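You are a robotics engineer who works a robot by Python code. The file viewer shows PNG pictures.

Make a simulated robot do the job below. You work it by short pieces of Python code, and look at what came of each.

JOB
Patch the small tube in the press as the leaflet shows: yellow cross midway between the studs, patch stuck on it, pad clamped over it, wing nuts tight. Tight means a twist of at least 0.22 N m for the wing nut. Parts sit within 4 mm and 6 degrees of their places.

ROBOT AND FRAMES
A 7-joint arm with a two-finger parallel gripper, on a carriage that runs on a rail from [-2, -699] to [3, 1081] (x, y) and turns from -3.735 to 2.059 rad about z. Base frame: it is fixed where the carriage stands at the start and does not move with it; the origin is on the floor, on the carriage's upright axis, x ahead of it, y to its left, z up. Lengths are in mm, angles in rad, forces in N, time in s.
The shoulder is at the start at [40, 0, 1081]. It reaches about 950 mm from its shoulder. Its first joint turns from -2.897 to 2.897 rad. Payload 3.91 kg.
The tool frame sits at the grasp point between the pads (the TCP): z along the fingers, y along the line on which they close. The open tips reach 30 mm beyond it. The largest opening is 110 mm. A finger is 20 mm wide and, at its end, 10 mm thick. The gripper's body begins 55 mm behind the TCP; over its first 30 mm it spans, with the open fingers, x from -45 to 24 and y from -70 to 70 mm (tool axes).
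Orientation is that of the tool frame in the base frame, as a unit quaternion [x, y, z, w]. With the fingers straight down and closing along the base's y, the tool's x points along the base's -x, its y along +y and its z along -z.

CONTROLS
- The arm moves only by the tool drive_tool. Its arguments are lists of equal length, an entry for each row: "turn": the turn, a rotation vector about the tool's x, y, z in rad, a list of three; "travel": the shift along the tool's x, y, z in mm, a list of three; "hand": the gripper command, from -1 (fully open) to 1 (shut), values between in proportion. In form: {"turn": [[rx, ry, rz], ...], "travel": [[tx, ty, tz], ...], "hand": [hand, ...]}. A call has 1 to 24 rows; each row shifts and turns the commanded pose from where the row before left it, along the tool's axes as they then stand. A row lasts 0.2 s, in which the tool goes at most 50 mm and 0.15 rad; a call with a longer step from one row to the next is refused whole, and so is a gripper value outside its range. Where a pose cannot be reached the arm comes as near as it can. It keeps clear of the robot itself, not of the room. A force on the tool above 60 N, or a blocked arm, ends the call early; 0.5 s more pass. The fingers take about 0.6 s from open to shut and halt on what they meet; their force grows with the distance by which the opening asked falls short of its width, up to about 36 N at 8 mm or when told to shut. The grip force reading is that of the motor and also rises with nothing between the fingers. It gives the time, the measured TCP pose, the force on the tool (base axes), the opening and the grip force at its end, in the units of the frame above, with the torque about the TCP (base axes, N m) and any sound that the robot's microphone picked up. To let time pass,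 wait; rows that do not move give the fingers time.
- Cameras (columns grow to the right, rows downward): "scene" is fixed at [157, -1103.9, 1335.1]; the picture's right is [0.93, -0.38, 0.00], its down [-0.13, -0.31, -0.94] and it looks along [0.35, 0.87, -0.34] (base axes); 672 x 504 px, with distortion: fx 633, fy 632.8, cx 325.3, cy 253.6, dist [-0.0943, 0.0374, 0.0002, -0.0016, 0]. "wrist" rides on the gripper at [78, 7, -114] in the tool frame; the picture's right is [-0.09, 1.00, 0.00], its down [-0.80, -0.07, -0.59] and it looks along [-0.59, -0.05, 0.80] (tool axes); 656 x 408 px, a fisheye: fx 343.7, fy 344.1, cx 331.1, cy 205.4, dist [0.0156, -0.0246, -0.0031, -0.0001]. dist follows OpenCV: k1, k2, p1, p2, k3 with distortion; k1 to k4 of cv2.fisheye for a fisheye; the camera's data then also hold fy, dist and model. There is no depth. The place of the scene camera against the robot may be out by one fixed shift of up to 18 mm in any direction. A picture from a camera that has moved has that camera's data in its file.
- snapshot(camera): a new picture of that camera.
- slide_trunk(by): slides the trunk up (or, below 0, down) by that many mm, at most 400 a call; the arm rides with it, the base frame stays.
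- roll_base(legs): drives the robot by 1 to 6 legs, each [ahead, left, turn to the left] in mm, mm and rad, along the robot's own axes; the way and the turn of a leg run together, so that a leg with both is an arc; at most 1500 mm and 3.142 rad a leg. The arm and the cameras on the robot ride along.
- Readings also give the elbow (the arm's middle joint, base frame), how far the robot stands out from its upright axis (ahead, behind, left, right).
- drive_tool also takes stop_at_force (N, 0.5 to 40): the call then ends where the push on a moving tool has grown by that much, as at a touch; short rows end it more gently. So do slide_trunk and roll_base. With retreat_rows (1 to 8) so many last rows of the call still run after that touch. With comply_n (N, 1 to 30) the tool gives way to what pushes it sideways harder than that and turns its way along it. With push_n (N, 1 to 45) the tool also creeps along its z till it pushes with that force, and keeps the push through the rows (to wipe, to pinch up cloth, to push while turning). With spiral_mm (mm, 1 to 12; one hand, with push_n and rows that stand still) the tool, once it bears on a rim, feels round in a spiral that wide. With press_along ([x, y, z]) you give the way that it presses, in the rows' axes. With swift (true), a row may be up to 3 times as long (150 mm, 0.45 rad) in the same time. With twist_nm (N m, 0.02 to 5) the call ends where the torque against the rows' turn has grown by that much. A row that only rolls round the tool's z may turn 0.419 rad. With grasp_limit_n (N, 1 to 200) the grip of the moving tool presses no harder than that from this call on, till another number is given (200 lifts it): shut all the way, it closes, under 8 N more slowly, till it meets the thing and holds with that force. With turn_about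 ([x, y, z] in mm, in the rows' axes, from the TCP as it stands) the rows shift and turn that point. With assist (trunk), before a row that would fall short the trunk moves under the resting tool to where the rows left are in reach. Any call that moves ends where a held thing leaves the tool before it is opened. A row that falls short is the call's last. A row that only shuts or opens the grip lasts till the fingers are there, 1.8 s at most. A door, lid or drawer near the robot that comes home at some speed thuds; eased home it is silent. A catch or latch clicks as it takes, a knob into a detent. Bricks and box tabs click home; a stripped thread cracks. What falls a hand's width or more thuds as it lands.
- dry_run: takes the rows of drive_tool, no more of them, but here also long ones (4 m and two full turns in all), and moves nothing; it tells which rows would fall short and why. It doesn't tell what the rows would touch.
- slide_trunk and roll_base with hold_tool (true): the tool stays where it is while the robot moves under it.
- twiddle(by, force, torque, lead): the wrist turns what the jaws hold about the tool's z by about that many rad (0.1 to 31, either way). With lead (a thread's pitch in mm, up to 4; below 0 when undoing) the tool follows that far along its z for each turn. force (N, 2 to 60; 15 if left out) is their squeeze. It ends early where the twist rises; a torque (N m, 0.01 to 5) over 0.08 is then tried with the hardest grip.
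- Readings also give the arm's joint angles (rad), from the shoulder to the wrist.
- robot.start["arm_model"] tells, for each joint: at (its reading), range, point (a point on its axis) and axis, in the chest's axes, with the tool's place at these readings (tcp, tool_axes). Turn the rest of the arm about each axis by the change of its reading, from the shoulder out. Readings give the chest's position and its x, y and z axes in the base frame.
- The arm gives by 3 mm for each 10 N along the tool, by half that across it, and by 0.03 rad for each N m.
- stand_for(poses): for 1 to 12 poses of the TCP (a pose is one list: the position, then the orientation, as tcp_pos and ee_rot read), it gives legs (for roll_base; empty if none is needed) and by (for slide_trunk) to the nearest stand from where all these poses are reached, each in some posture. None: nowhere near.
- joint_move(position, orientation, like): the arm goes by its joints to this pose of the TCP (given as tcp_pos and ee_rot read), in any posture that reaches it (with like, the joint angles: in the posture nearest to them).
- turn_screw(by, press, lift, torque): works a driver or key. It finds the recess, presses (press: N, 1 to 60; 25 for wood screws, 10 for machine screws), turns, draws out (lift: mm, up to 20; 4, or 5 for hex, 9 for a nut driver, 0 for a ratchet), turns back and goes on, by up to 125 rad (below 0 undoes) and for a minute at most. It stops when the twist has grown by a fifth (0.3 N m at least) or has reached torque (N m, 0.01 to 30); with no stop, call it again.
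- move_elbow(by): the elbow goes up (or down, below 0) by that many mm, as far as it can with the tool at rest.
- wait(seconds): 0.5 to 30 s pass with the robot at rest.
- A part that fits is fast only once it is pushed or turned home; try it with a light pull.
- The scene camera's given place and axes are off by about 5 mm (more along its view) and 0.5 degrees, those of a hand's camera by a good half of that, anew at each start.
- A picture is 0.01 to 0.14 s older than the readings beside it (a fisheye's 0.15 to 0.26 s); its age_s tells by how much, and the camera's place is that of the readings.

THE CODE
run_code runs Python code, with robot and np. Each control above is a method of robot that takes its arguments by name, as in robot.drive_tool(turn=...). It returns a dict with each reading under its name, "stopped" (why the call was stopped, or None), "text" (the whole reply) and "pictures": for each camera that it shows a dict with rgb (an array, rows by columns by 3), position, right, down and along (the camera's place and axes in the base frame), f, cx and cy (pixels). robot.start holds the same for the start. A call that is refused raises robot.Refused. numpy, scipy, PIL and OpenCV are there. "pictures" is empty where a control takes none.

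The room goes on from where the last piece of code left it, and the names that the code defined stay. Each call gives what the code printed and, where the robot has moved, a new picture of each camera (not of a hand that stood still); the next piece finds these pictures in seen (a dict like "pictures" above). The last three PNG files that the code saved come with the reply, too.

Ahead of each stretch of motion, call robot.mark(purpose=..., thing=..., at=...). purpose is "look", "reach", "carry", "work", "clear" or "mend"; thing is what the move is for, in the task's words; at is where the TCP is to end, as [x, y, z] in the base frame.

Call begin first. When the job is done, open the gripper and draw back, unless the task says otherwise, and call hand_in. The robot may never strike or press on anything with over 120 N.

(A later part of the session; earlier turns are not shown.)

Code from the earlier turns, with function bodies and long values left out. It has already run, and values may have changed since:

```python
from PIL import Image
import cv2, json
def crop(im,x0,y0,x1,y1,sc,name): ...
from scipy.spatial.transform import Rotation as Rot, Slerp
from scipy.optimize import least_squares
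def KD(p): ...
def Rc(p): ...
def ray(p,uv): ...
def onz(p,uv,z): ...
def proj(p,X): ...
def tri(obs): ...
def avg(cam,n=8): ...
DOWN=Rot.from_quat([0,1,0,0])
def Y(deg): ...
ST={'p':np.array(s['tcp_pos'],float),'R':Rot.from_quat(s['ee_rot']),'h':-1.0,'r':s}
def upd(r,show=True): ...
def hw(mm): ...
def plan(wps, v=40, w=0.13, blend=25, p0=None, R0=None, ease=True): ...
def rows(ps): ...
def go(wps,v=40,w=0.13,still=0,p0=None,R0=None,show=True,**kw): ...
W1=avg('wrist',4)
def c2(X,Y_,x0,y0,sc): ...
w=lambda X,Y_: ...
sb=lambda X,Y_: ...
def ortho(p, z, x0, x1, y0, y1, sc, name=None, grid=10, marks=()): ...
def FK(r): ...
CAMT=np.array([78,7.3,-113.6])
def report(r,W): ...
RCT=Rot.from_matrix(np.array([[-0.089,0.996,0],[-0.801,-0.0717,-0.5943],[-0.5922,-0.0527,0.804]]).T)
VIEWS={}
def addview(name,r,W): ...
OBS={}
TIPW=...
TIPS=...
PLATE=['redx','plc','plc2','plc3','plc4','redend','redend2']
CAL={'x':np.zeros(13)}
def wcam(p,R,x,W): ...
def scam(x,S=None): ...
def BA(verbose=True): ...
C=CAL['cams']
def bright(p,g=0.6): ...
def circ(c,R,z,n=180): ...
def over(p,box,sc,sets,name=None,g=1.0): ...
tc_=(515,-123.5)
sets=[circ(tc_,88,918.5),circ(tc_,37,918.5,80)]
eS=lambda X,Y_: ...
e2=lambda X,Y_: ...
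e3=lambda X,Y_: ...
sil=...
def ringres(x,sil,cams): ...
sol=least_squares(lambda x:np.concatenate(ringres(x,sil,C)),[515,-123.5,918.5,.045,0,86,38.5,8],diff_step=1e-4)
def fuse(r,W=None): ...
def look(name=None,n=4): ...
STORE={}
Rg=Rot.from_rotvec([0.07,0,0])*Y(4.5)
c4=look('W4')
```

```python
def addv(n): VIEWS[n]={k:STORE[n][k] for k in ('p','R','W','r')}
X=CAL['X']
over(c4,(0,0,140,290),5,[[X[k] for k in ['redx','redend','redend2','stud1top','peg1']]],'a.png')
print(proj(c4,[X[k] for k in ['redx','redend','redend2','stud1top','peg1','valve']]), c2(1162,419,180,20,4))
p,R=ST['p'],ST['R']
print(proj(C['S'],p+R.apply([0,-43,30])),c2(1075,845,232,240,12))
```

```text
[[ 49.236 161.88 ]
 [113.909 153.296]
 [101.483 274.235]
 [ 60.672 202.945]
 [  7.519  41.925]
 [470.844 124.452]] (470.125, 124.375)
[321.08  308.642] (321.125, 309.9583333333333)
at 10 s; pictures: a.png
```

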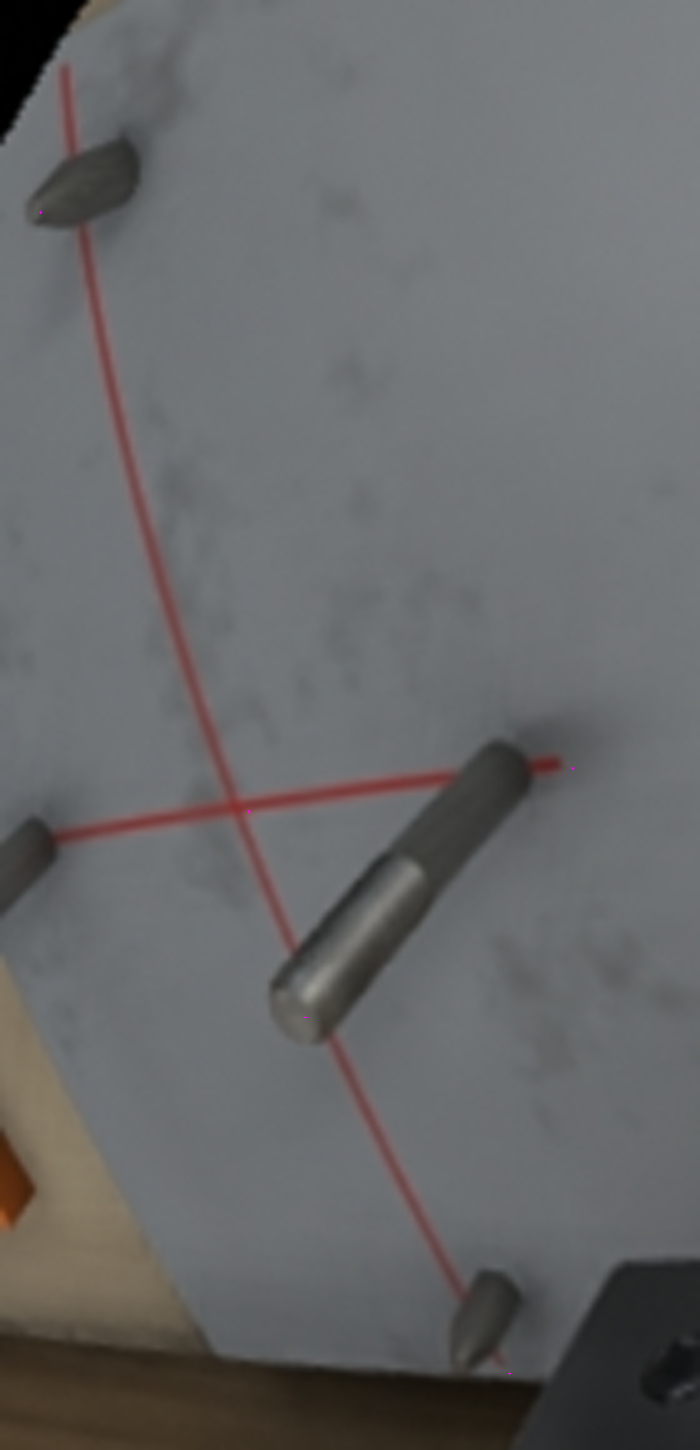

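```python
addv('W4');a5=lambda X,Y_:c2(X,Y_,0,0,5)
OBS['redx']['W4']=a5(235,808);OBS['redend']['W4']=a5(560,763);OBS['redend2']['W4']=a5(501,1364);OBS['stud1top']['W4']=a5(297,1014);OBS['peg1']['W4']=a5(33,210);OBS['valve']['W4']=(470.1,124.4)
OBS['redend3']={'W4':a5(65,65),'W2':w(519,7),'W1':w(1275,84)};PLATE.append('redend3')
TIPS.append(('W4',[0,-43,30],(321.1,310)))
BA()
p,R=CAL['ps']['W4'];print('tips',p+R.apply([[0,-43,30],[0,-33,30],[0,-26,30],[0,26,30]]))
C=CAL['cams'];e4=lambda X,Y_:c2(X,Y_,180,20,4)
sil4=sil+[('W4','o',[e4(*a) for a in [(528,2),(420,150),(372,300),(357,500),(378,630),(470,790),(570,893),(1565,5),(1660,220),(1640,580),(1560,720),(1460,820)]]),('W4','i',[e4(*a) for a in [(802,550),(830,390),(930,285),(1040,236),(1240,255),(1340,370),(1358,500),(850,670)]])]
sol=least_squares(lambda x:np.concatenate(ringres(x,sil4,C)),[515,-123.5,918.5,.045,0,86,38.5,8],diff_step=1e-4)
print(sol.x,np.degrees(sol.x[3:5]))
for a in ringres(sol.x,sil4,C): print(a.round(1))
```

```text
cost 39.8738921858743 99 cal [-1.238  1.214  0.312] [-0.035  0.197 -0.366] [17.529  9.676 -3.026] [0.387 0.326 0.031] 0.014532533738142223 sd [0.434 0.36  0.448] [0.138 0.106 0.097]
W1 [ 470.444 -508.674 1050.27 ] [-0.268  0.387  0.075]
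W2 [ 490.918 -321.116 1028.83 ] [ 0.58 -0.34  0.12]
W3 [ 519.81  -189.955  990.66 ] [-0.693 -0.406  0.021]
W4 [ 521.461 -187.678  944.42 ] [ 0.302  0.341 -0.221]
redx [ 514.4 -351.6  908.5] [0.5 0.5 0.7] {'W1': [-0.2, -0.6], 'W2': [0.3, 0.5], 'S': [-0.1, 0.2], 'W3': [-0.8, -0.1], 'W4': [0.5, 0.0]}
plc [ 417.1 -417.9  908.2] [0.5 0.5 0.7] {'W1': [-0.1, 0.2], 'W2': [-0.2, -0.2], 'S': [-0.1, -0.9]}
plc2 [ 610.3 -418.1  908.3] [0.8 0.6 0.7] {'W1': [-0.3, -0.2], 'W2': [0.1, 0.3], 'S': [-0.3, -0.3]}
stud1top [ 514.4 -307.5  953.2] [0.5 0.4 0.6] {'W1': [0.2, 0.4], 'W2': [0.0, 0.0], 'S': [0.5, 0.3], 'W3': [0.1, -0.2], 'W4': [-0.2, -0.1]}
stud2top [ 514.4 -394.6  952.9] [0.6 0.5 0.7] {'W1': [0.1, 0.5], 'W2': [-0.1, -0.3], 'S': [-0.1, 0.2]}
patch [ 443.6 -466.1  932.8] [0.5 0.6 0.9] {'W1': [0.4, -0.0], 'W2': [-0.3, 0.2], 'S': [-0.0, 0.6]}
blk1 [ 446.3 -439.1  930.4] [0.5 0.5 0.8] {'W1': [0.1, 0.0], 'W2': [-0.1, -0.0], 'S': [0.0, 0.1]}
blk2 [ 488.9 -448.7  930.8] [0.6 0.5 0.8] {'W1': [-0.1, -0.1], 'W2': [0.0, 0.2], 'S': [-0.2, 0.0]}
nut1 [ 520.2 -487.2  905.2] [0.7 0.6 0.9] {'W1': [0.0, -0.6], 'W2': [0.0, 0.2], 'S': [0.4, -0.2]}
peg1 [ 436.5 -344.3  923.3] [0.5 0.4 0.7] {'W1': [0.1, 0.3], 'W2': [-0.1, 0.1], 'S': [-0.2, 0.3], 'W4': [-0.0, -0.2]}
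peg2 [ 436.5 -234.7  922.7] [0.5 0.8 1.5] {'W1': [0.7, 0.3], 'W2': [-0.1, -0.2], 'S': [0.2, 1.0]}
valve [ 494.8 -128.6  937.8] [0.7 0.7 1.1] {'W2': [0.1, -0.4], 'W3': [-0.0, 0.7], 'S': [0.0, -0.2], 'W4': [-0.0, -0.2]}
y1 [ 578.7 -145.8  922.3] [0.9 0.7 1.1] {'W2': [0.1, 0.1], 'W3': [-0.1, -0.0], 'S': [-0.1, 0.2]}
cross [ 576.7 -121.2  924.6] [1.4 1.7 1.6] {'W2': [-0.0, 0.0], 'S': [-0.0, 0.0]}
redend [ 514.4 -299.8  908.4] [0.5 0.4 0.7] {'W2': [-0.0, -0.0], 'W3': [-0.2, -0.3], 'W4': [0.2, 0.2]}
redend2 [ 608.  -351.9  908.4] [0.8 0.6 0.7] {'W2': [-0.1, 0.0], 'W3': [0.2, -1.2], 'W4': [-0.0, 0.8]}
rack1 [447.9 -26.5 908.6] [0.8 2.4 2.6] {'W2': [-0.2, 0.3], 'W3': [0.1, -0.2]}
rack2 [600.3  -7.  916.6] [2.5 3.2 3. ] {'W2': [-0.0, -0.3], 'W3': [0.0, 0.2]}
plc3 [ 611.  -184.8  908.4] [0.8 0.6 0.7] {'W1': [0.0, -0.2], 'W3': [-0.0, 0.2], 'S': [-0.1, 0.0]}
plc4 [ 417.9 -185.8  908.4] [0.7 1.2 0.7] {'W1': [-0.0, -0.2], 'S': [0.2, -0.4]}
redend3 [ 421.  -351.5  908.7] [0.5 0.5 0.7] {'W4': [0.2, 0.2], 'W2': [0.3, 0.0], 'W1': [-0.5, -0.5]}
[[-0.016 -0.567  0.294 -0.062 -0.557 -0.406  0.899  0.325]
 [-0.043 -0.108 -0.018  0.591 -0.239  0.081 -0.002 -0.83 ]]
[array([-0.291, -0.836]), array([ 0.234, -1.015]), array([ 0.088, -0.485]), array([ 0.259, -1.064])]
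tips [[ 524.905 -228.441  911.625]
 [ 524.07  -218.499  912.29 ]
 [ 523.485 -211.539  912.756]
 [ 519.141 -159.836  916.216]]
[ 515.043 -125.58   920.061    0.073    0.005   87.446   36.289    9.314] [4.168 0.296]
[-0.3 -0.5 -0.3 -0.4 -0.1 -0.3 -0.3 -0.2 -0.5  0.5  0.7  0.9  0.3  0.2  0.  -0.2  0.2  0.8  0.7 -0.4]
[-0.2 -0.6 -0.4  0.9  0.9  1.   0.9  0.5 -0.4 -0.1 -1.3]
[ 0.5 -0.1  0.3 -0.2 -0.   0.7  0.3 -0.5  0.5  0.2  0.7  0.9  0.2  0.5]
[-0.3 -0.   0.1  0.2  0.1 -0.5 -0.8  0.2]
[ 0.1  0.3 -0.1 -0.3  0.1  0.3  0.1  0.6 -1.1 -0.2 -1.  -0.6 -0.2  0.2]
[ 0.5 -0.1 -0.4 -0.4  0.   0.4 -0.9 -0.3  0.4]
[-0.4  0.4 -0.3 -0.4  0.2 -0.8 -0.7 -0.  -0.4  0.8  0.1 -1.4]
[ 0.6 -0.4 -0.   0.3  0.2  0.4 -0.7  0.3]
at 10 s; pictures: none, as the robot has not moved
```

```python
ST['cp']=np.array([521.2,-187.9,944.5]);ST['cR']=Rot.from_euler('ZYX',[4.7,0,3.95],degrees=True)*DOWN
def mv(wps,**kw): return go(wps,p0=ST['cp'],R0=ST['cR'],**kw)
robot.mark(purpose='reach',thing='small tube',at=[520.7,-188.4,942.3])
d=ST['cR'].inv().apply([-.7,-.5,-2.2])
r=upd(robot.drive_tool(turn=[[0,0,0]]*4,travel=[d.tolist()]+[[0,0,0]]*3,hand=[hw(58),1,1,1],grasp_limit_n=15))
ST['cp']=ST['cp']+[-.7,-.5,-2.2];ST['h']=1.
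c5=look('W5')
crop(bright(c5,.7)['rgb'],180,20,620,260,4,'a.png');crop(bright(STORE['W5']['S'],.7)['rgb'],232,240,352,325,12,'b.png')
```

```text
t: 11.6
tcp_pos: [519.4, -190.0, 943.6]
ee_rot: [-0.039, 0.999, 0.033, 0.001]
wrist_force: [2.3, -1.4, 5.6]
mean force: [1.72, -1.02, 5.1]
wrist_torque: [-0.06, -0.02, 0.08]
opening: 53.5
gripper_force: 13.6
joint angles: [0.164, 0.565, 0.454, 1.888, -0.258, 0.737, 0.34]
joints allow a turn about the tool's z of: [3.665, -4.014]
robot x, y, heading: [-5.2, -299.9, 0.006]
chest position: [-0.5, -298.6, 1082.5]
ypr [ 4.463 -0.262  3.774]
tcp [ 519.4 -190.   943.6] from cam [ 521.466 -188.998  944.523] FK [ 521.258 -190.599  945.981] chest [-0.5, -298.6, 1082.5] [ 4.386 -0.313  3.799]
fused [ 520.732 -189.72   944.387] [ 4.524 -0.303  3.798]
at 12 s; pictures: scene, wrist, a.png, b.png
```

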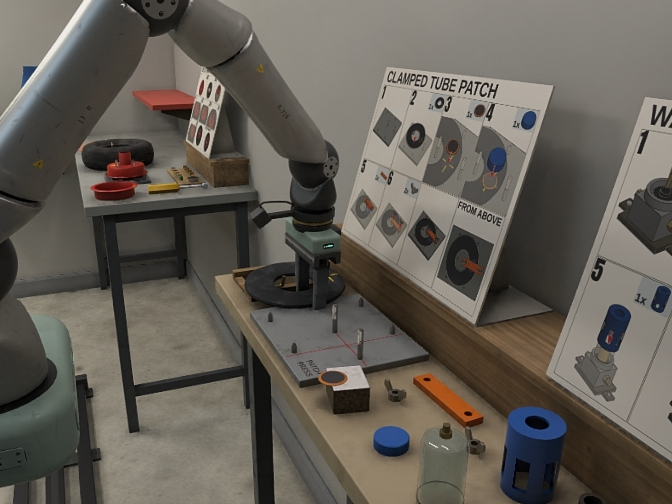

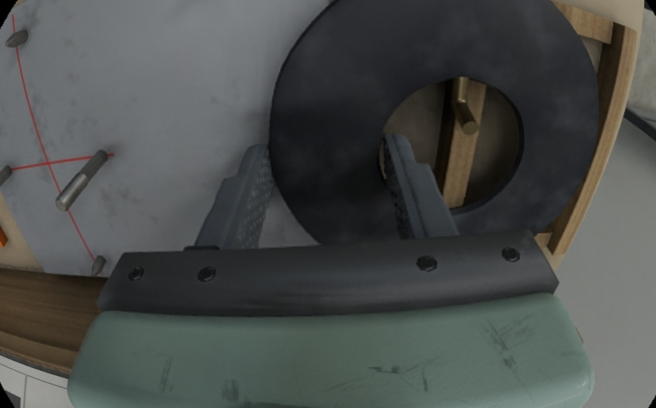

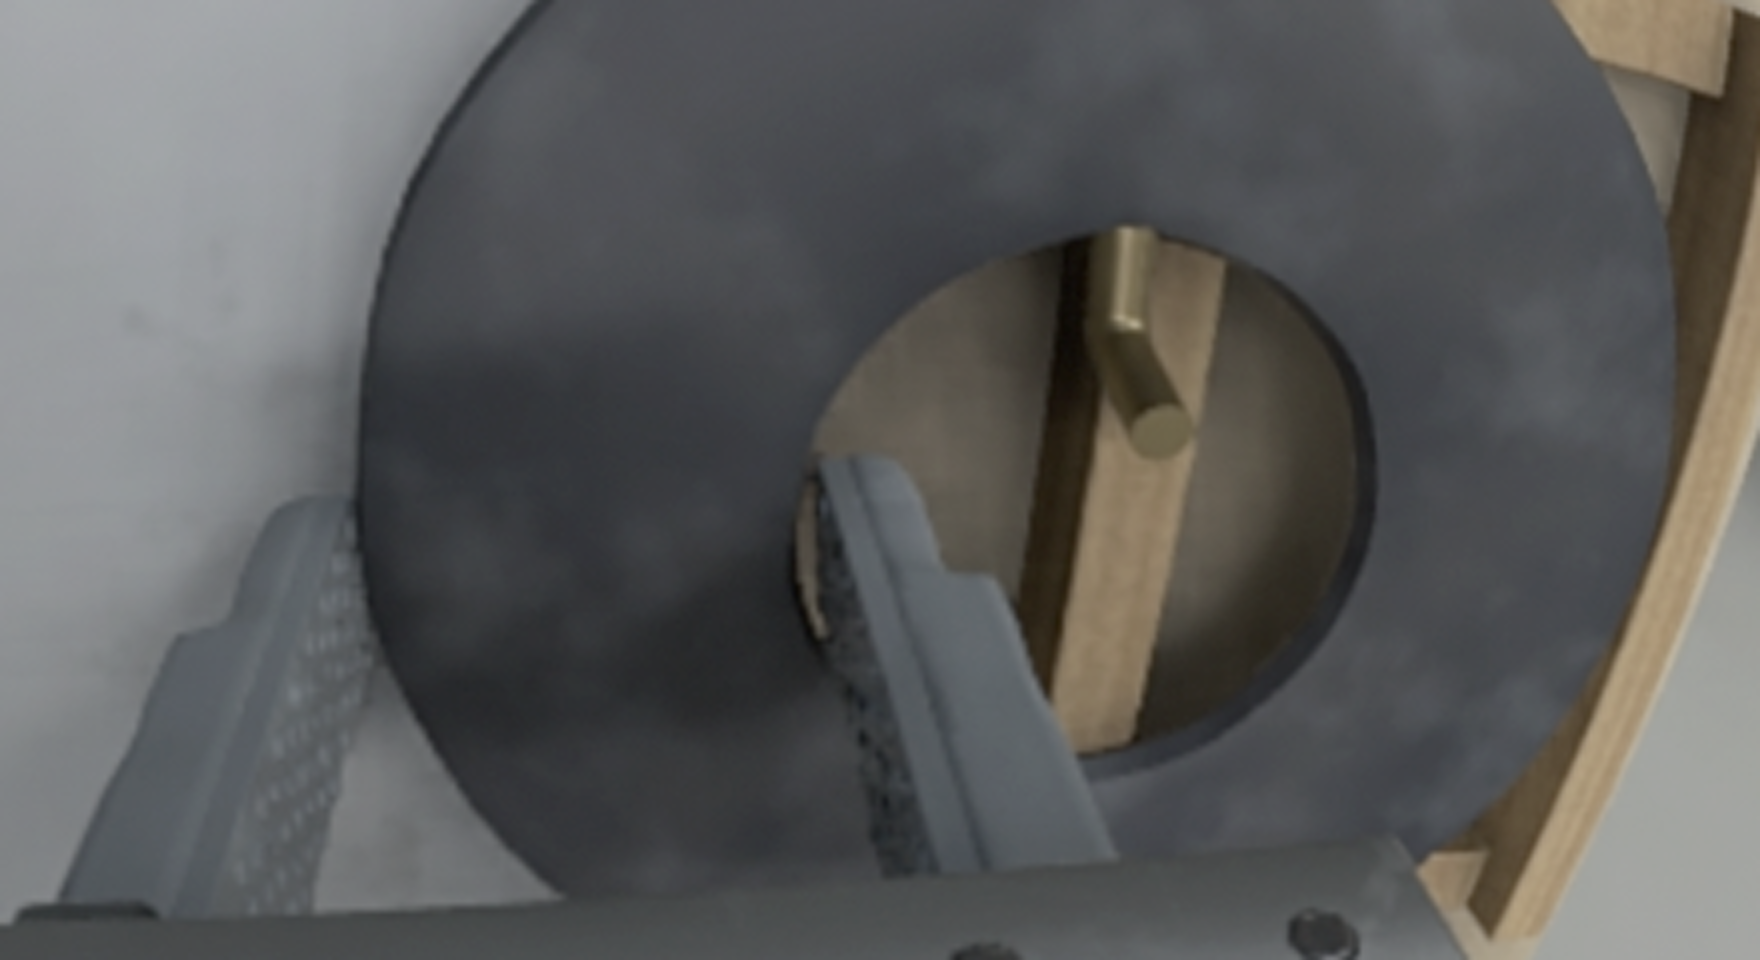

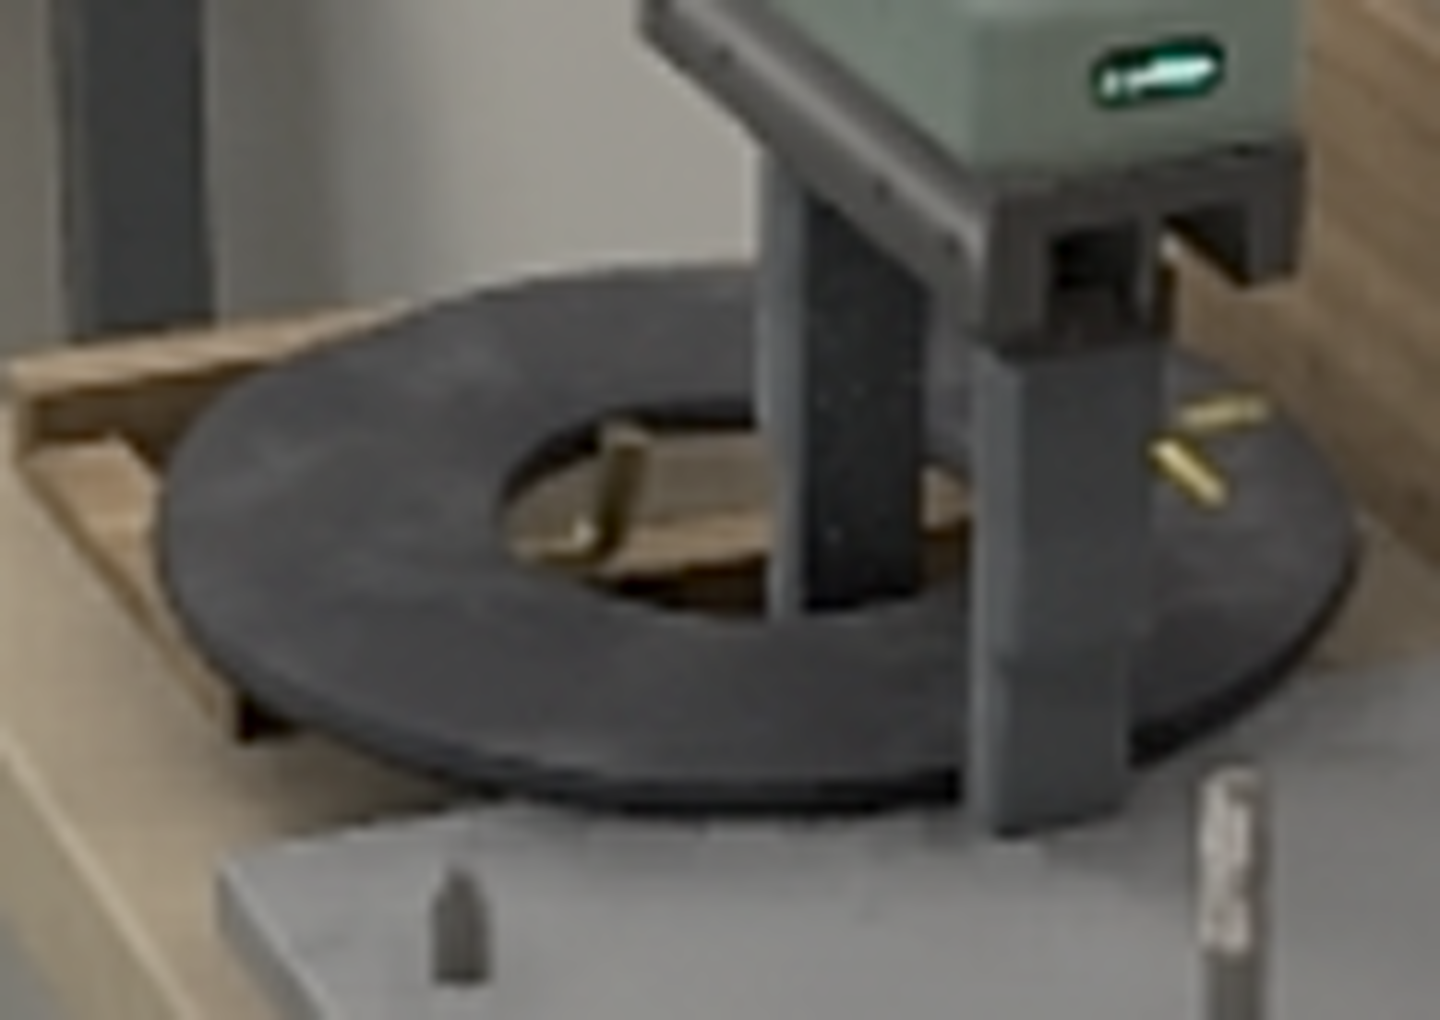

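```python
robot.mark(purpose='carry',thing='small tube',at=[514,-196,1008])
r=mv([([520,-189,956],None,None,10),([514,-196,1008],Rot.from_rotvec([0.02,0,0])*Y(4.5),None,22)])
c6=look('W6')
crop(bright(c6,.7)['rgb'],180,0,656,260,3,'a.png');crop(bright(STORE['W6']['S'],.7)['rgb'],222,200,372,325,10,'b.png')
```

```text
t: 13.1
tcp_pos: [513.1, -198.0, 1009.1]
ee_rot: [-0.039, 0.999, 0.015, 0.0]
wrist_force: [0.2, 0.2, -0.6]
wrist_torque: [-0.06, -0.01, -0.03]
opening: 53.5
gripper_force: 13.7
joint angles: [0.185, 0.44, 0.475, 1.868, -0.218, 0.881, 0.311]
joints allow a turn about the tool's z of: [3.84, -4.014]
robot x, y, heading: [-5.2, -299.9, 0.006]
chest position: [-0.3, -298.4, 1082.5]
ypr [ 4.47  -0.067  1.718]
rows 5 err [-0.9 -2.   1.1] [ 0.572  0.068 -0.028] stopped None
tcp [ 513.1 -198.  1009.1] from cam [ 513.299 -195.69  1008.724] FK [ 513.827 -198.16  1009.845] chest [-0.3, -298.4, 1082.5] [ 4.472 -0.164  1.686]
fused [ 513.443 -197.184 1008.913] [ 4.501 -0.118  1.692]
at 13 s; pictures: scene, wrist, a.png, b.png
```

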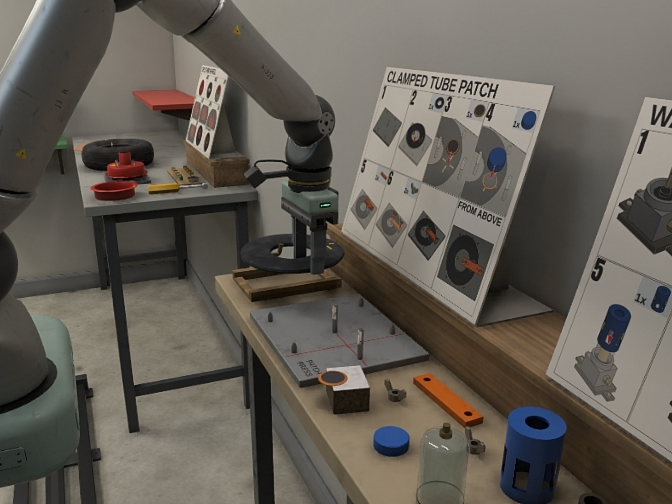

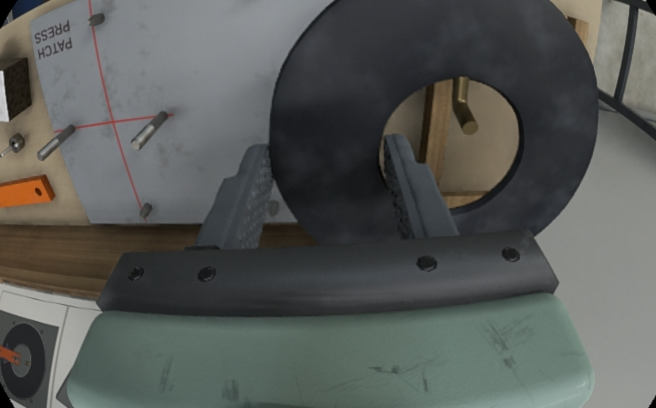

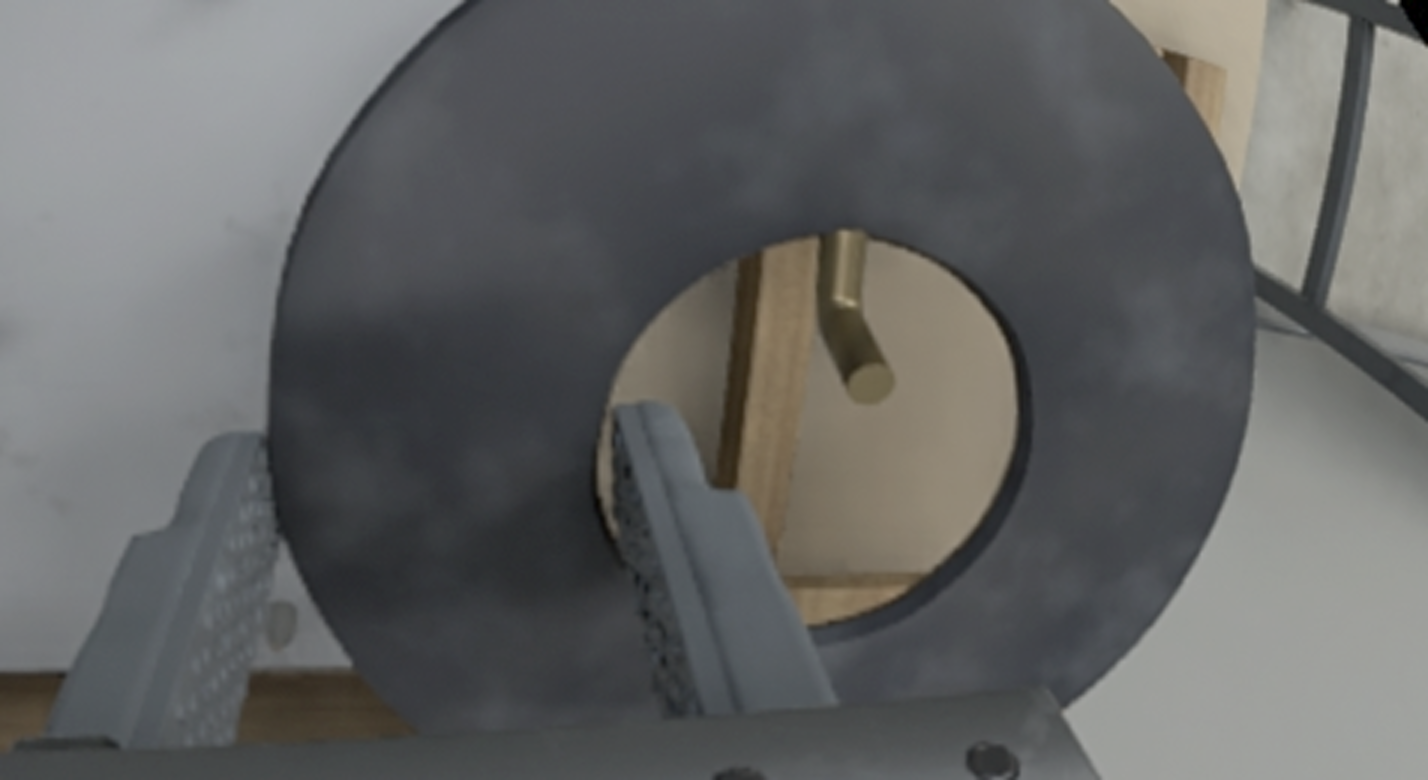

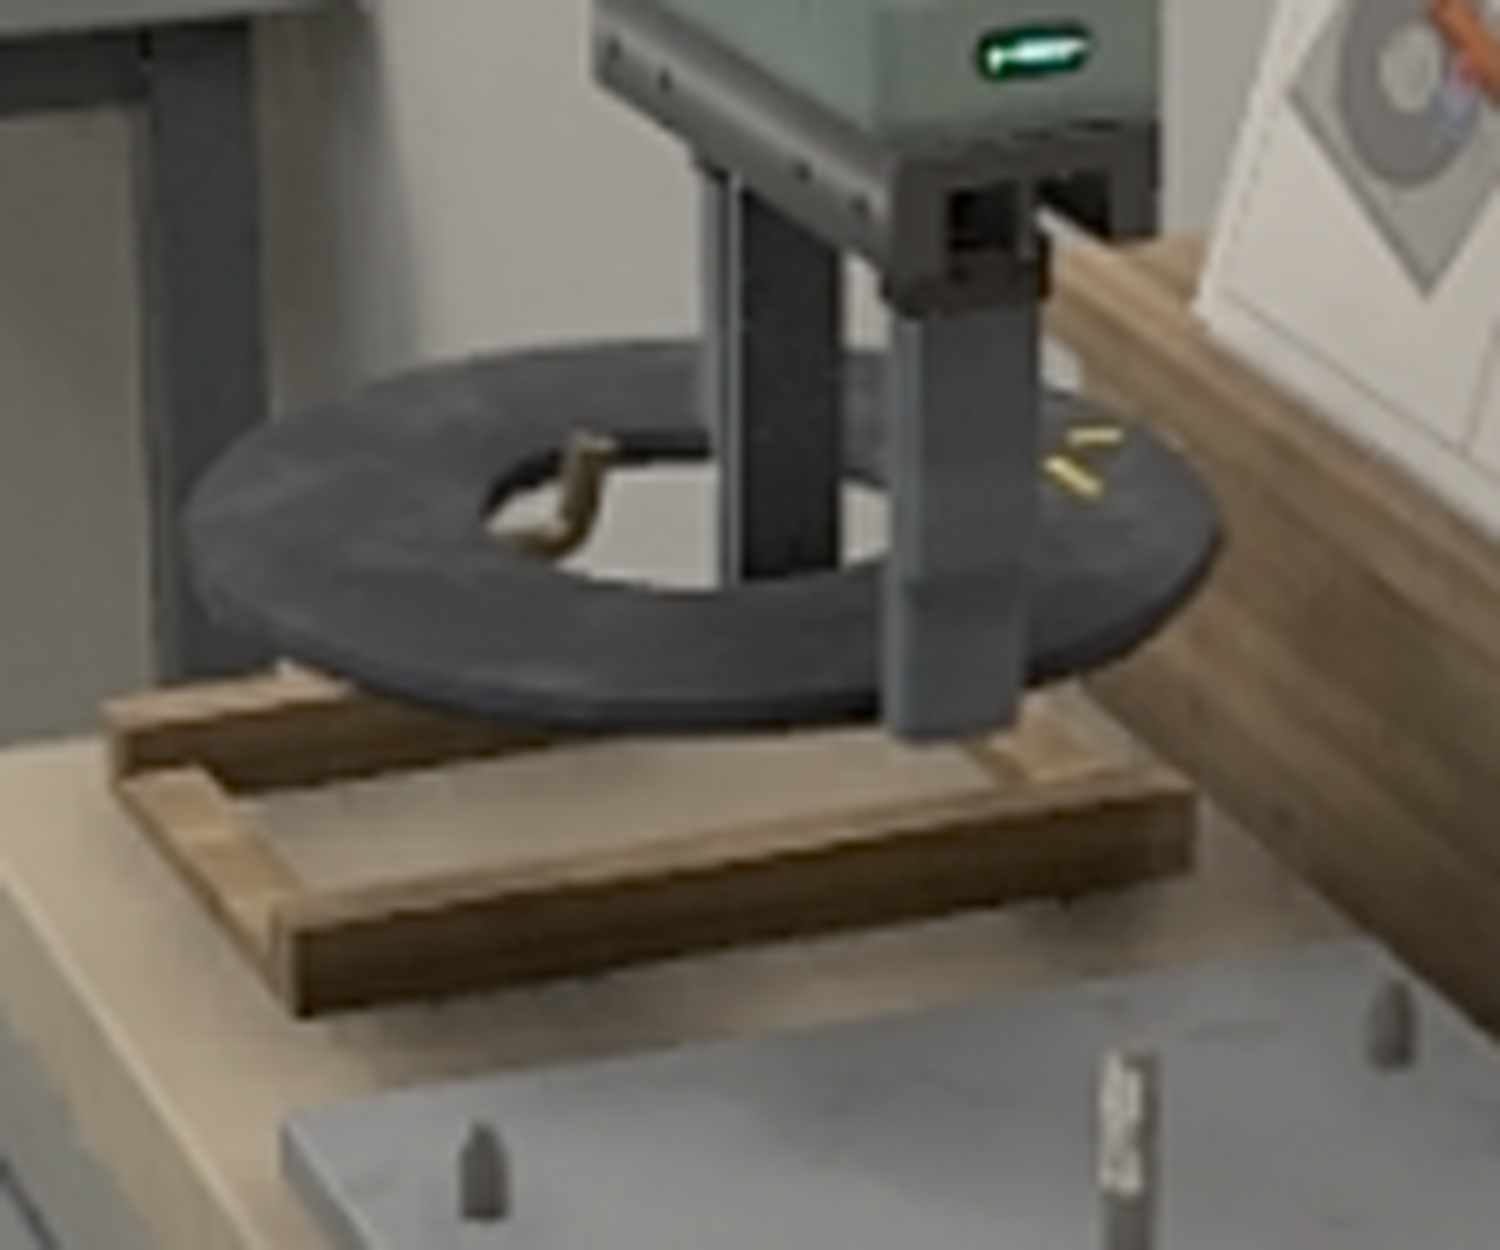

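```python
ST['cp']=np.array([513.6,-197.0,1008.8]);ST['cR']=Rot.from_euler('ZYX',[4.5,0,1.4],degrees=True)*DOWN
ca=ST['cp']+ST['cR'].apply([0,61.5,0]);ca[2]=1008.8;cb=np.array([514.6,-289.2,1004])
wps=[]
for t in np.linspace(0,1,9)[1:]:
    R=Y(4.5-94.5*t);c=ca+(cb-ca)*t+[-8*np.sin(np.pi*t),0,4*np.sin(np.pi*t)]
    wps.append((c-R.apply([0,61.5,0]),R))
wps.append(([453.1,-289.2,964],Y(-90),None,14))
robot.mark(purpose='carry',thing='small tube',at=[453.1,-289.2,964])
print(robot.dry_run(**rows(plan(wps,p0=ST['cp'],R0=ST['cR'])))['text'])
r=mv(wps)
c7=look('W7')
crop(bright(c7,.7)['rgb'],180,0,656,260,3,'a.png');crop(bright(STORE['W7']['S'],.7)['rgb'],245,260,435,390,8,'b.png')
```

```text
every row is in reach
t: 16.8
tcp_pos: [453.1, -288.5, 964.1]
ee_rot: [0.708, 0.706, 0.001, 0.003]
wrist_force: [-0.1, 0.8, -0.6]
wrist_torque: [-0.01, -0.01, -0.03]
opening: 53.5
gripper_force: 13.4
joint angles: [0.061, 0.333, 0.096, 2.143, -0.058, 0.66, 1.651]
joints allow a turn about the tool's z of: [2.443, -5.585]
robot x, y, heading: [-5.2, -299.9, 0.006]
chest position: [-0.3, -298.4, 1082.5]
ypr [-90.163  -0.162   0.324]
rows 17 err [0.  0.7 0.1] [-0.162 -0.324 -0.162] stopped None
tcp [ 453.1 -288.5  964.1] from cam [ 452.621 -287.601  962.781] FK [ 453.09  -289.682  965.021] chest [-0.3, -298.4, 1082.5] [-90.283  -0.222   0.461]
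fused [ 452.965 -288.537  963.662] [-90.215  -0.23    0.403]
at 17 s; pictures: scene, wrist, a.png, b.png
```

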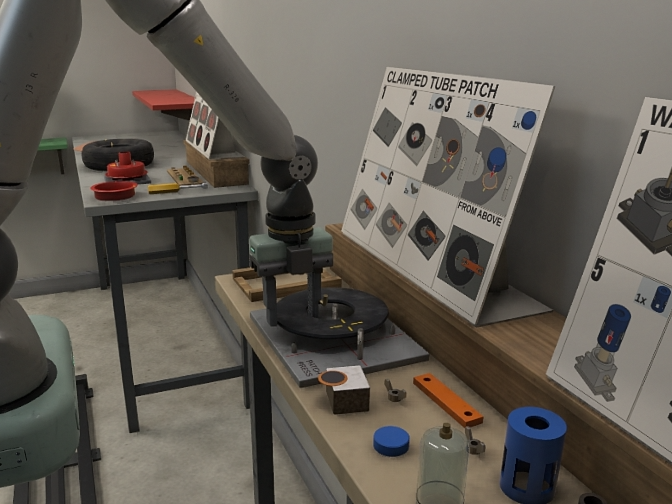

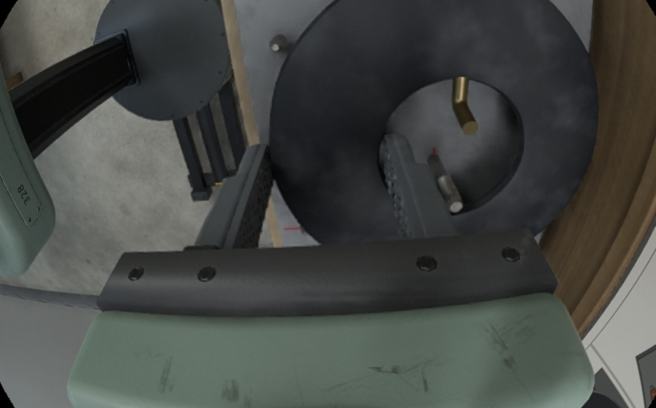

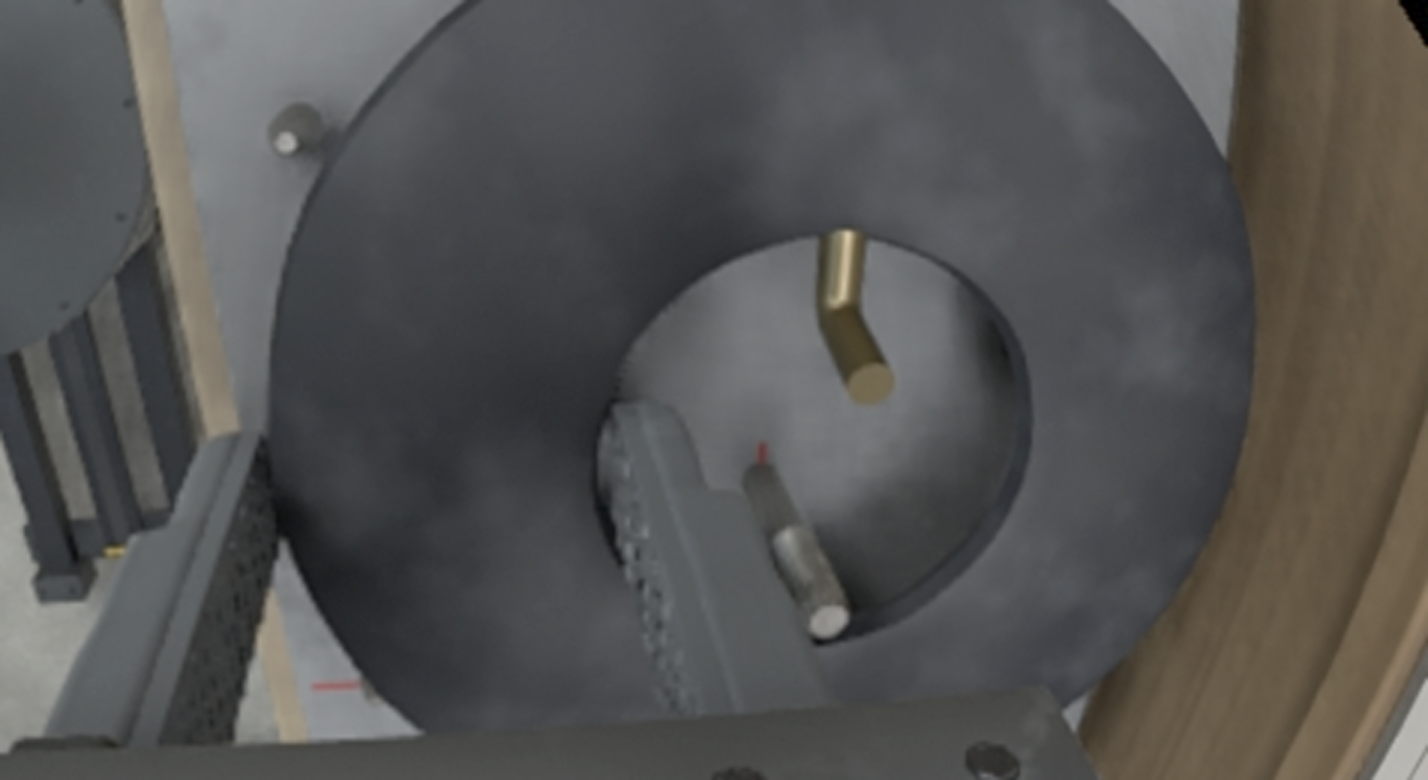

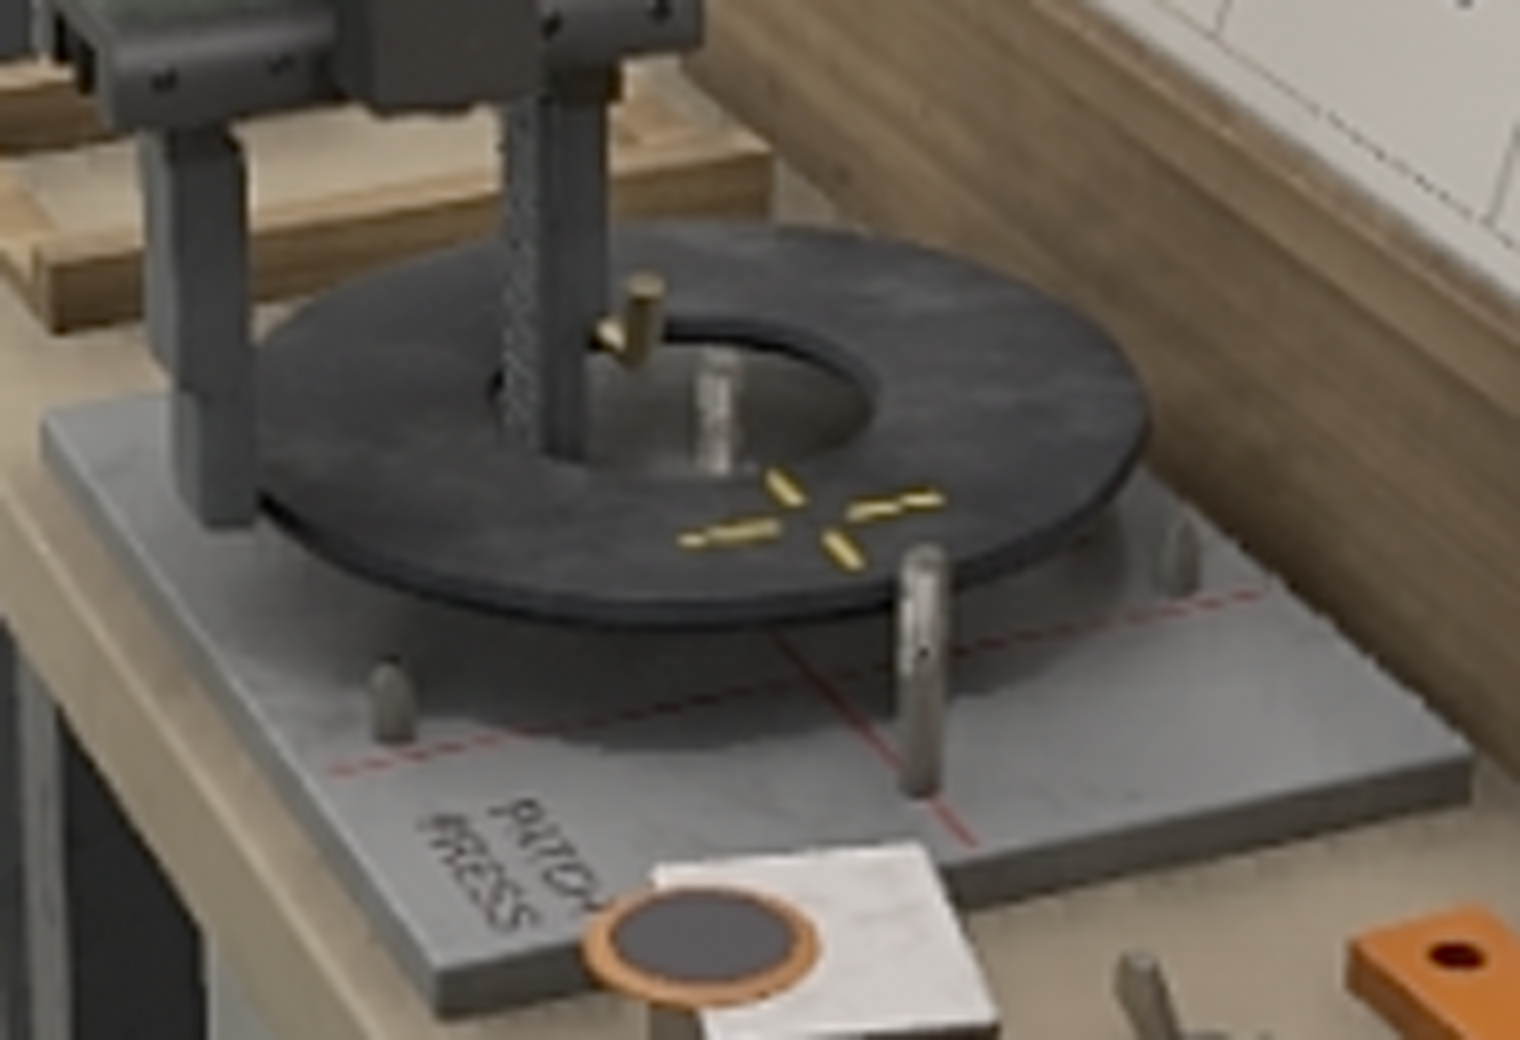

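```python
addv('W7');a7=lambda X,Y_:c2(X,Y_,180,0,3);s7=lambda X,Y_:c2(X,Y_,245,260,8)
OBS['redend']['W7']=a7(763,443);OBS['redend3']['W7']=a7(312,687);OBS['stud1top']['W7']=a7(827,620);OBS['peg2']['W7']=a7(286,143)
TIPS.append(('W7',[-9.3,-31.7,30],s7(232,528)))
TIPW+= [([1,26.75],a7(613,407)),([1,33],e4(869,459)),([1,-33],e4(303,503))]
NC=15
CAL['x']=np.r_[CAL['x'][:13],0,0]
def BA(verbose=True,only=None):
    vn=list(VIEWS);pn=[k for k in OBS if len(OBS[k])>1]
    cams0={n:wcam(VIEWS[n]['p'],VIEWS[n]['R'],CAL['x'],VIEWS[n]['W']) for n in vn};cams0['S']=scam(CAL['x'])
    X0=[tri([(cams0[c],uv) for c,uv in OBS[k].items()])[0] for k in pn]
    x0=np.r_[CAL['x'],np.zeros(6*len(vn)),np.ravel(X0)]
    def un(x):
        ps={n:(VIEWS[n]['p']+x[NC+6*i:NC+3+6*i],Rot.from_rotvec(x[NC+3+6*i:NC+6+6*i])*VIEWS[n]['R']) for i,n in enumerate(vn)}
        cams={n:wcam(*ps[n],x,VIEWS[n]['W']) for n in vn};cams['S']=scam(x)
        return ps,cams,dict(zip(pn,x[NC+6*len(vn):].reshape(-1,3)))
    def tw(x):
        tc=wcam(np.zeros(3),Rot.identity(),x,W1)
        return proj(tc,[[a[0]*(9.3+x[12]),a[1]+np.sign(a[1])*x[14],30+x[13]] for a,b in TIPW])-[b for a,b in TIPW]
    def ts(x,ps,cams): return np.array([proj(cams['S'],ps[n][0]+ps[n][1].apply(np.array(t)+[0,0,x[13]]))-uv for n,t,uv in TIPS])
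    def f(x):
        ps,cams,X=un(x);o=[x[:3]/2,x[3:6]/.004,x[6:9]/12,x[9:12]/.007,[x[12]/1.,x[13]/2,x[14]/.7]]
        o.append((x[NC:NC+6*len(vn)].reshape(-1,6)/[.45,.45,.45,.001,.001,.001]).ravel())
        for c in cams:
            ks=[k for k in pn if c in OBS[k]]
            if ks: o.append(((proj(cams[c],[X[k] for k in ks])-np.array([OBS[k][c] for k in ks]).squeeze())/.45).ravel())
        o.append((tw(x)/.7).ravel());o.append((ts(x,ps,cams)/.7).ravel())
        z=np.array([X[k][2] for k in PLATE]);o.append((z-z.mean())/.3)
        return np.concatenate(o)
    sol=least_squares(f,x0,loss='soft_l1',x_scale='jac',f_scale=1.5);x=sol.x
    ps,cams,X=un(x);CAL.update(x=x[:NC],cams=cams,X=X,ps=ps)
    sd=np.sqrt(np.diag(np.linalg.inv(sol.jac.T@sol.jac)))
    print('cost',sol.cost,len(sol.fun)-len(x),'cal',x[:3],np.degrees(x[3:6]),x[6:9],np.degrees(x[9:12]),x[12:15],'sd',sd[:3],np.degrees(sd[3:6]),sd[12:15])
    if verbose:
        for i,n in enumerate(vn): print(n,ps[n][0],x[NC+6*i:NC+3+6*i])
        for j,k in enumerate(pn):
            if only is None or k in only or any(o in OBS[k] for o in only): print(k,X[k].round(1),sd[NC+6*len(vn)+3*j:][:3].round(1),{c:np.round(proj(cams[c],X[k])-uv,1).tolist() for c,uv in OBS[k].items()})
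        print(tw(x).T.round(1));print(ts(x,ps,cams).T.round(1))
BA(only=['W7','redx','stud2top','patch','blk1'])
C=CAL['cams']
sil7=[('W7','o',[a7(*a) for a in [(468,2),(375,90),(295,230),(270,380),(300,580),(410,728),(1112,2),(1210,130),(1255,320),(1220,520),(1130,650)]]),
('W7','i',[a7(*a) for a in [(640,330),(720,267),(800,240),(930,260),(1000,335),(1018,420),(975,530),(900,595)]]),
('S','o',[s7(*a) for a in [(330,295),(480,245),(700,222),(900,240),(1050,295),(1150,420),(1100,515),(980,580),(800,622),(640,630),(450,605),(320,545)]])]
sol=least_squares(lambda x:np.concatenate(ringres(np.r_[x,87.4,36.3,9.3],sil7,C)),[515,-289.5,932,.01,0.01],diff_step=1e-4)
print(sol.x,np.degrees(sol.x[3:5]),sol.fun.round(1))
print('valve',tri([(C['W7'],a7(870,383)),(C['S'],s7(648,285))]))
print('cross',onz(C['S'],s7(814,520),sol.x[2]+4))
```

```text
cost 44.67137866541792 115 cal [ 0.179  1.379 -0.597] [-0.118  0.186 -0.394] [16.863 10.775 -2.662] [0.363 0.337 0.051] [0.091 1.031 0.776] sd [0.43  0.341 1.483] [0.121 0.105 0.09 ] [0.136 1.507 0.189]
W1 [ 470.312 -508.954 1050.162] [-0.4    0.106 -0.033]
W2 [ 490.724 -321.334 1028.738] [ 0.386 -0.558  0.028]
W3 [ 519.561 -189.885  990.698] [-0.943 -0.336  0.059]
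W4 [ 521.318 -187.606  944.314] [ 0.158  0.413 -0.327]
W7 [ 453.437 -288.255  963.924] [0.472 0.282 0.262]
redx [ 513.2 -351.8  909.2] [0.4 0.4 1.6] {'W1': [-0.3, -0.6], 'W2': [0.3, 0.5], 'S': [-0.2, 0.1], 'W3': [-0.7, -0.0], 'W4': [0.5, 0.0]}
stud1top [ 513.1 -307.7  954. ] [0.4 0.3 1.5] {'W1': [0.3, 0.3], 'W2': [-0.1, -0.1], 'S': [0.3, 0.2], 'W3': [0.0, -0.3], 'W4': [-0.3, -0.2], 'W7': [0.5, -0.1]}
stud2top [ 513.2 -394.9  953.6] [0.5 0.4 1.6] {'W1': [-0.0, 0.5], 'W2': [-0.0, -0.3], 'S': [-0.1, 0.1]}
patch [ 442.3 -466.4  933.6] [0.5 0.5 1.6] {'W1': [0.3, -0.0], 'W2': [-0.2, 0.2], 'S': [-0.1, 0.6]}
blk1 [ 445.  -439.4  931.2] [0.5 0.4 1.6] {'W1': [0.1, 0.0], 'W2': [-0.1, 0.0], 'S': [-0.1, 0.1]}
peg2 [ 435.3 -235.4  923.9] [0.4 0.4 1.7] {'W1': [0.8, 0.6], 'W2': [-0.6, 0.1], 'S': [0.1, 0.7], 'W7': [-0.3, -0.2]}
redend [ 513.2 -300.   909.1] [0.4 0.4 1.6] {'W2': [0.0, -0.1], 'W3': [-0.1, -0.3], 'W4': [0.2, 0.2], 'W7': [0.0, 0.1]}
redend3 [ 419.7 -351.6  909.3] [0.4 0.4 1.6] {'W4': [0.3, 0.2], 'W2': [0.5, -0.1], 'W1': [-0.4, -0.7], 'W7': [0.2, 0.2]}
[[-0.  -0.6  0.4  0.  -0.   0.1  0.6 -0.  -0.   0.3 -0.9]
 [ 0.3  0.   0.2  0.6  0.1  0.2  0.3 -0.8 -0.4 -0.1 -0.4]]
[[ 0.2  0.8  0.4  0.7  0.4]
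 [ 0.1  0.   0.2 -0.3 -0.5]]
[ 514.653 -287.754  935.949   -0.015   -0.012] [-0.853 -0.673] [ 0.1  0.7  0.8 -0.2  0.8  0.7  0.8  0.9  0.3  1.2  0.  -0.7 -0.   0.2  0.2  0.1 -0.6 -0.5 -0.2 -0.2 -0.6 -0.5 -0.2 -1.  -0.1  0.3  0.2  0.4  0.7  0.6 -1.3]
valve (array([ 514.968, -267.767,  952.956]), [array([0.1, 0. ]), array([-0.,  0.])])
cross [ 513.279 -349.517  939.949]
at 17 s; pictures: none, as the robot has not moved
```

```python
robot.mark(purpose='carry',thing='small tube',at=[452,-292,941.5])
r=mv([([452,-292,953],Y(-89.0),None,6),([452,-292,941.3],None,None,4)],stop_at_force=4)
c8=look('W8')
crop(bright(c8,.7)['rgb'],180,0,656,270,3,'a.png');crop(bright(STORE['W8']['S'],.7)['rgb'],245,260,435,390,8,'b.png')
```

```text
t: 18.8
tcp_pos: [451.0, -291.2, 943.3]
ee_rot: [0.701, 0.713, -0.001, 0.001]
wrist_force: [-0.3, 0.2, 0.4]
wrist_torque: [-0.01, 0.1, -0.01]
opening: 53.5
gripper_force: 12.9
joint angles: [0.096, 0.377, 0.129, 2.157, -0.091, 0.611, 1.655]
joints allow a turn about the tool's z of: [2.443, -5.585]
robot x, y, heading: [-5.2, -299.9, 0.006]
chest position: [-0.4, -298.5, 1082.6]
stopped in row 6: the force on the tool changed by as much as was asked; the commanded pose now lies on the row's line, as far along as the tool got
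ypr [-89.028  -0.162  -0.001]
rows 6 err [-1.   0.8  2. ] [-0.162 -0.001 -0.028] stopped stopped in row 6: the force on the tool changed by as much as was asked; the commanded pose now lies on the row's line, as far along as the tool got
tcp [ 451.  -291.2  943.3] from cam [ 451.228 -289.834  941.121] FK [ 451.278 -292.72   944.127] chest [-0.4, -298.5, 1082.6] [-89.18   -0.27    0.086]
fused [ 451.184 -291.198  942.547] [-89.076  -0.236   0.054]
at 19 s; pictures: scene, wrist, a.png, b.png
```

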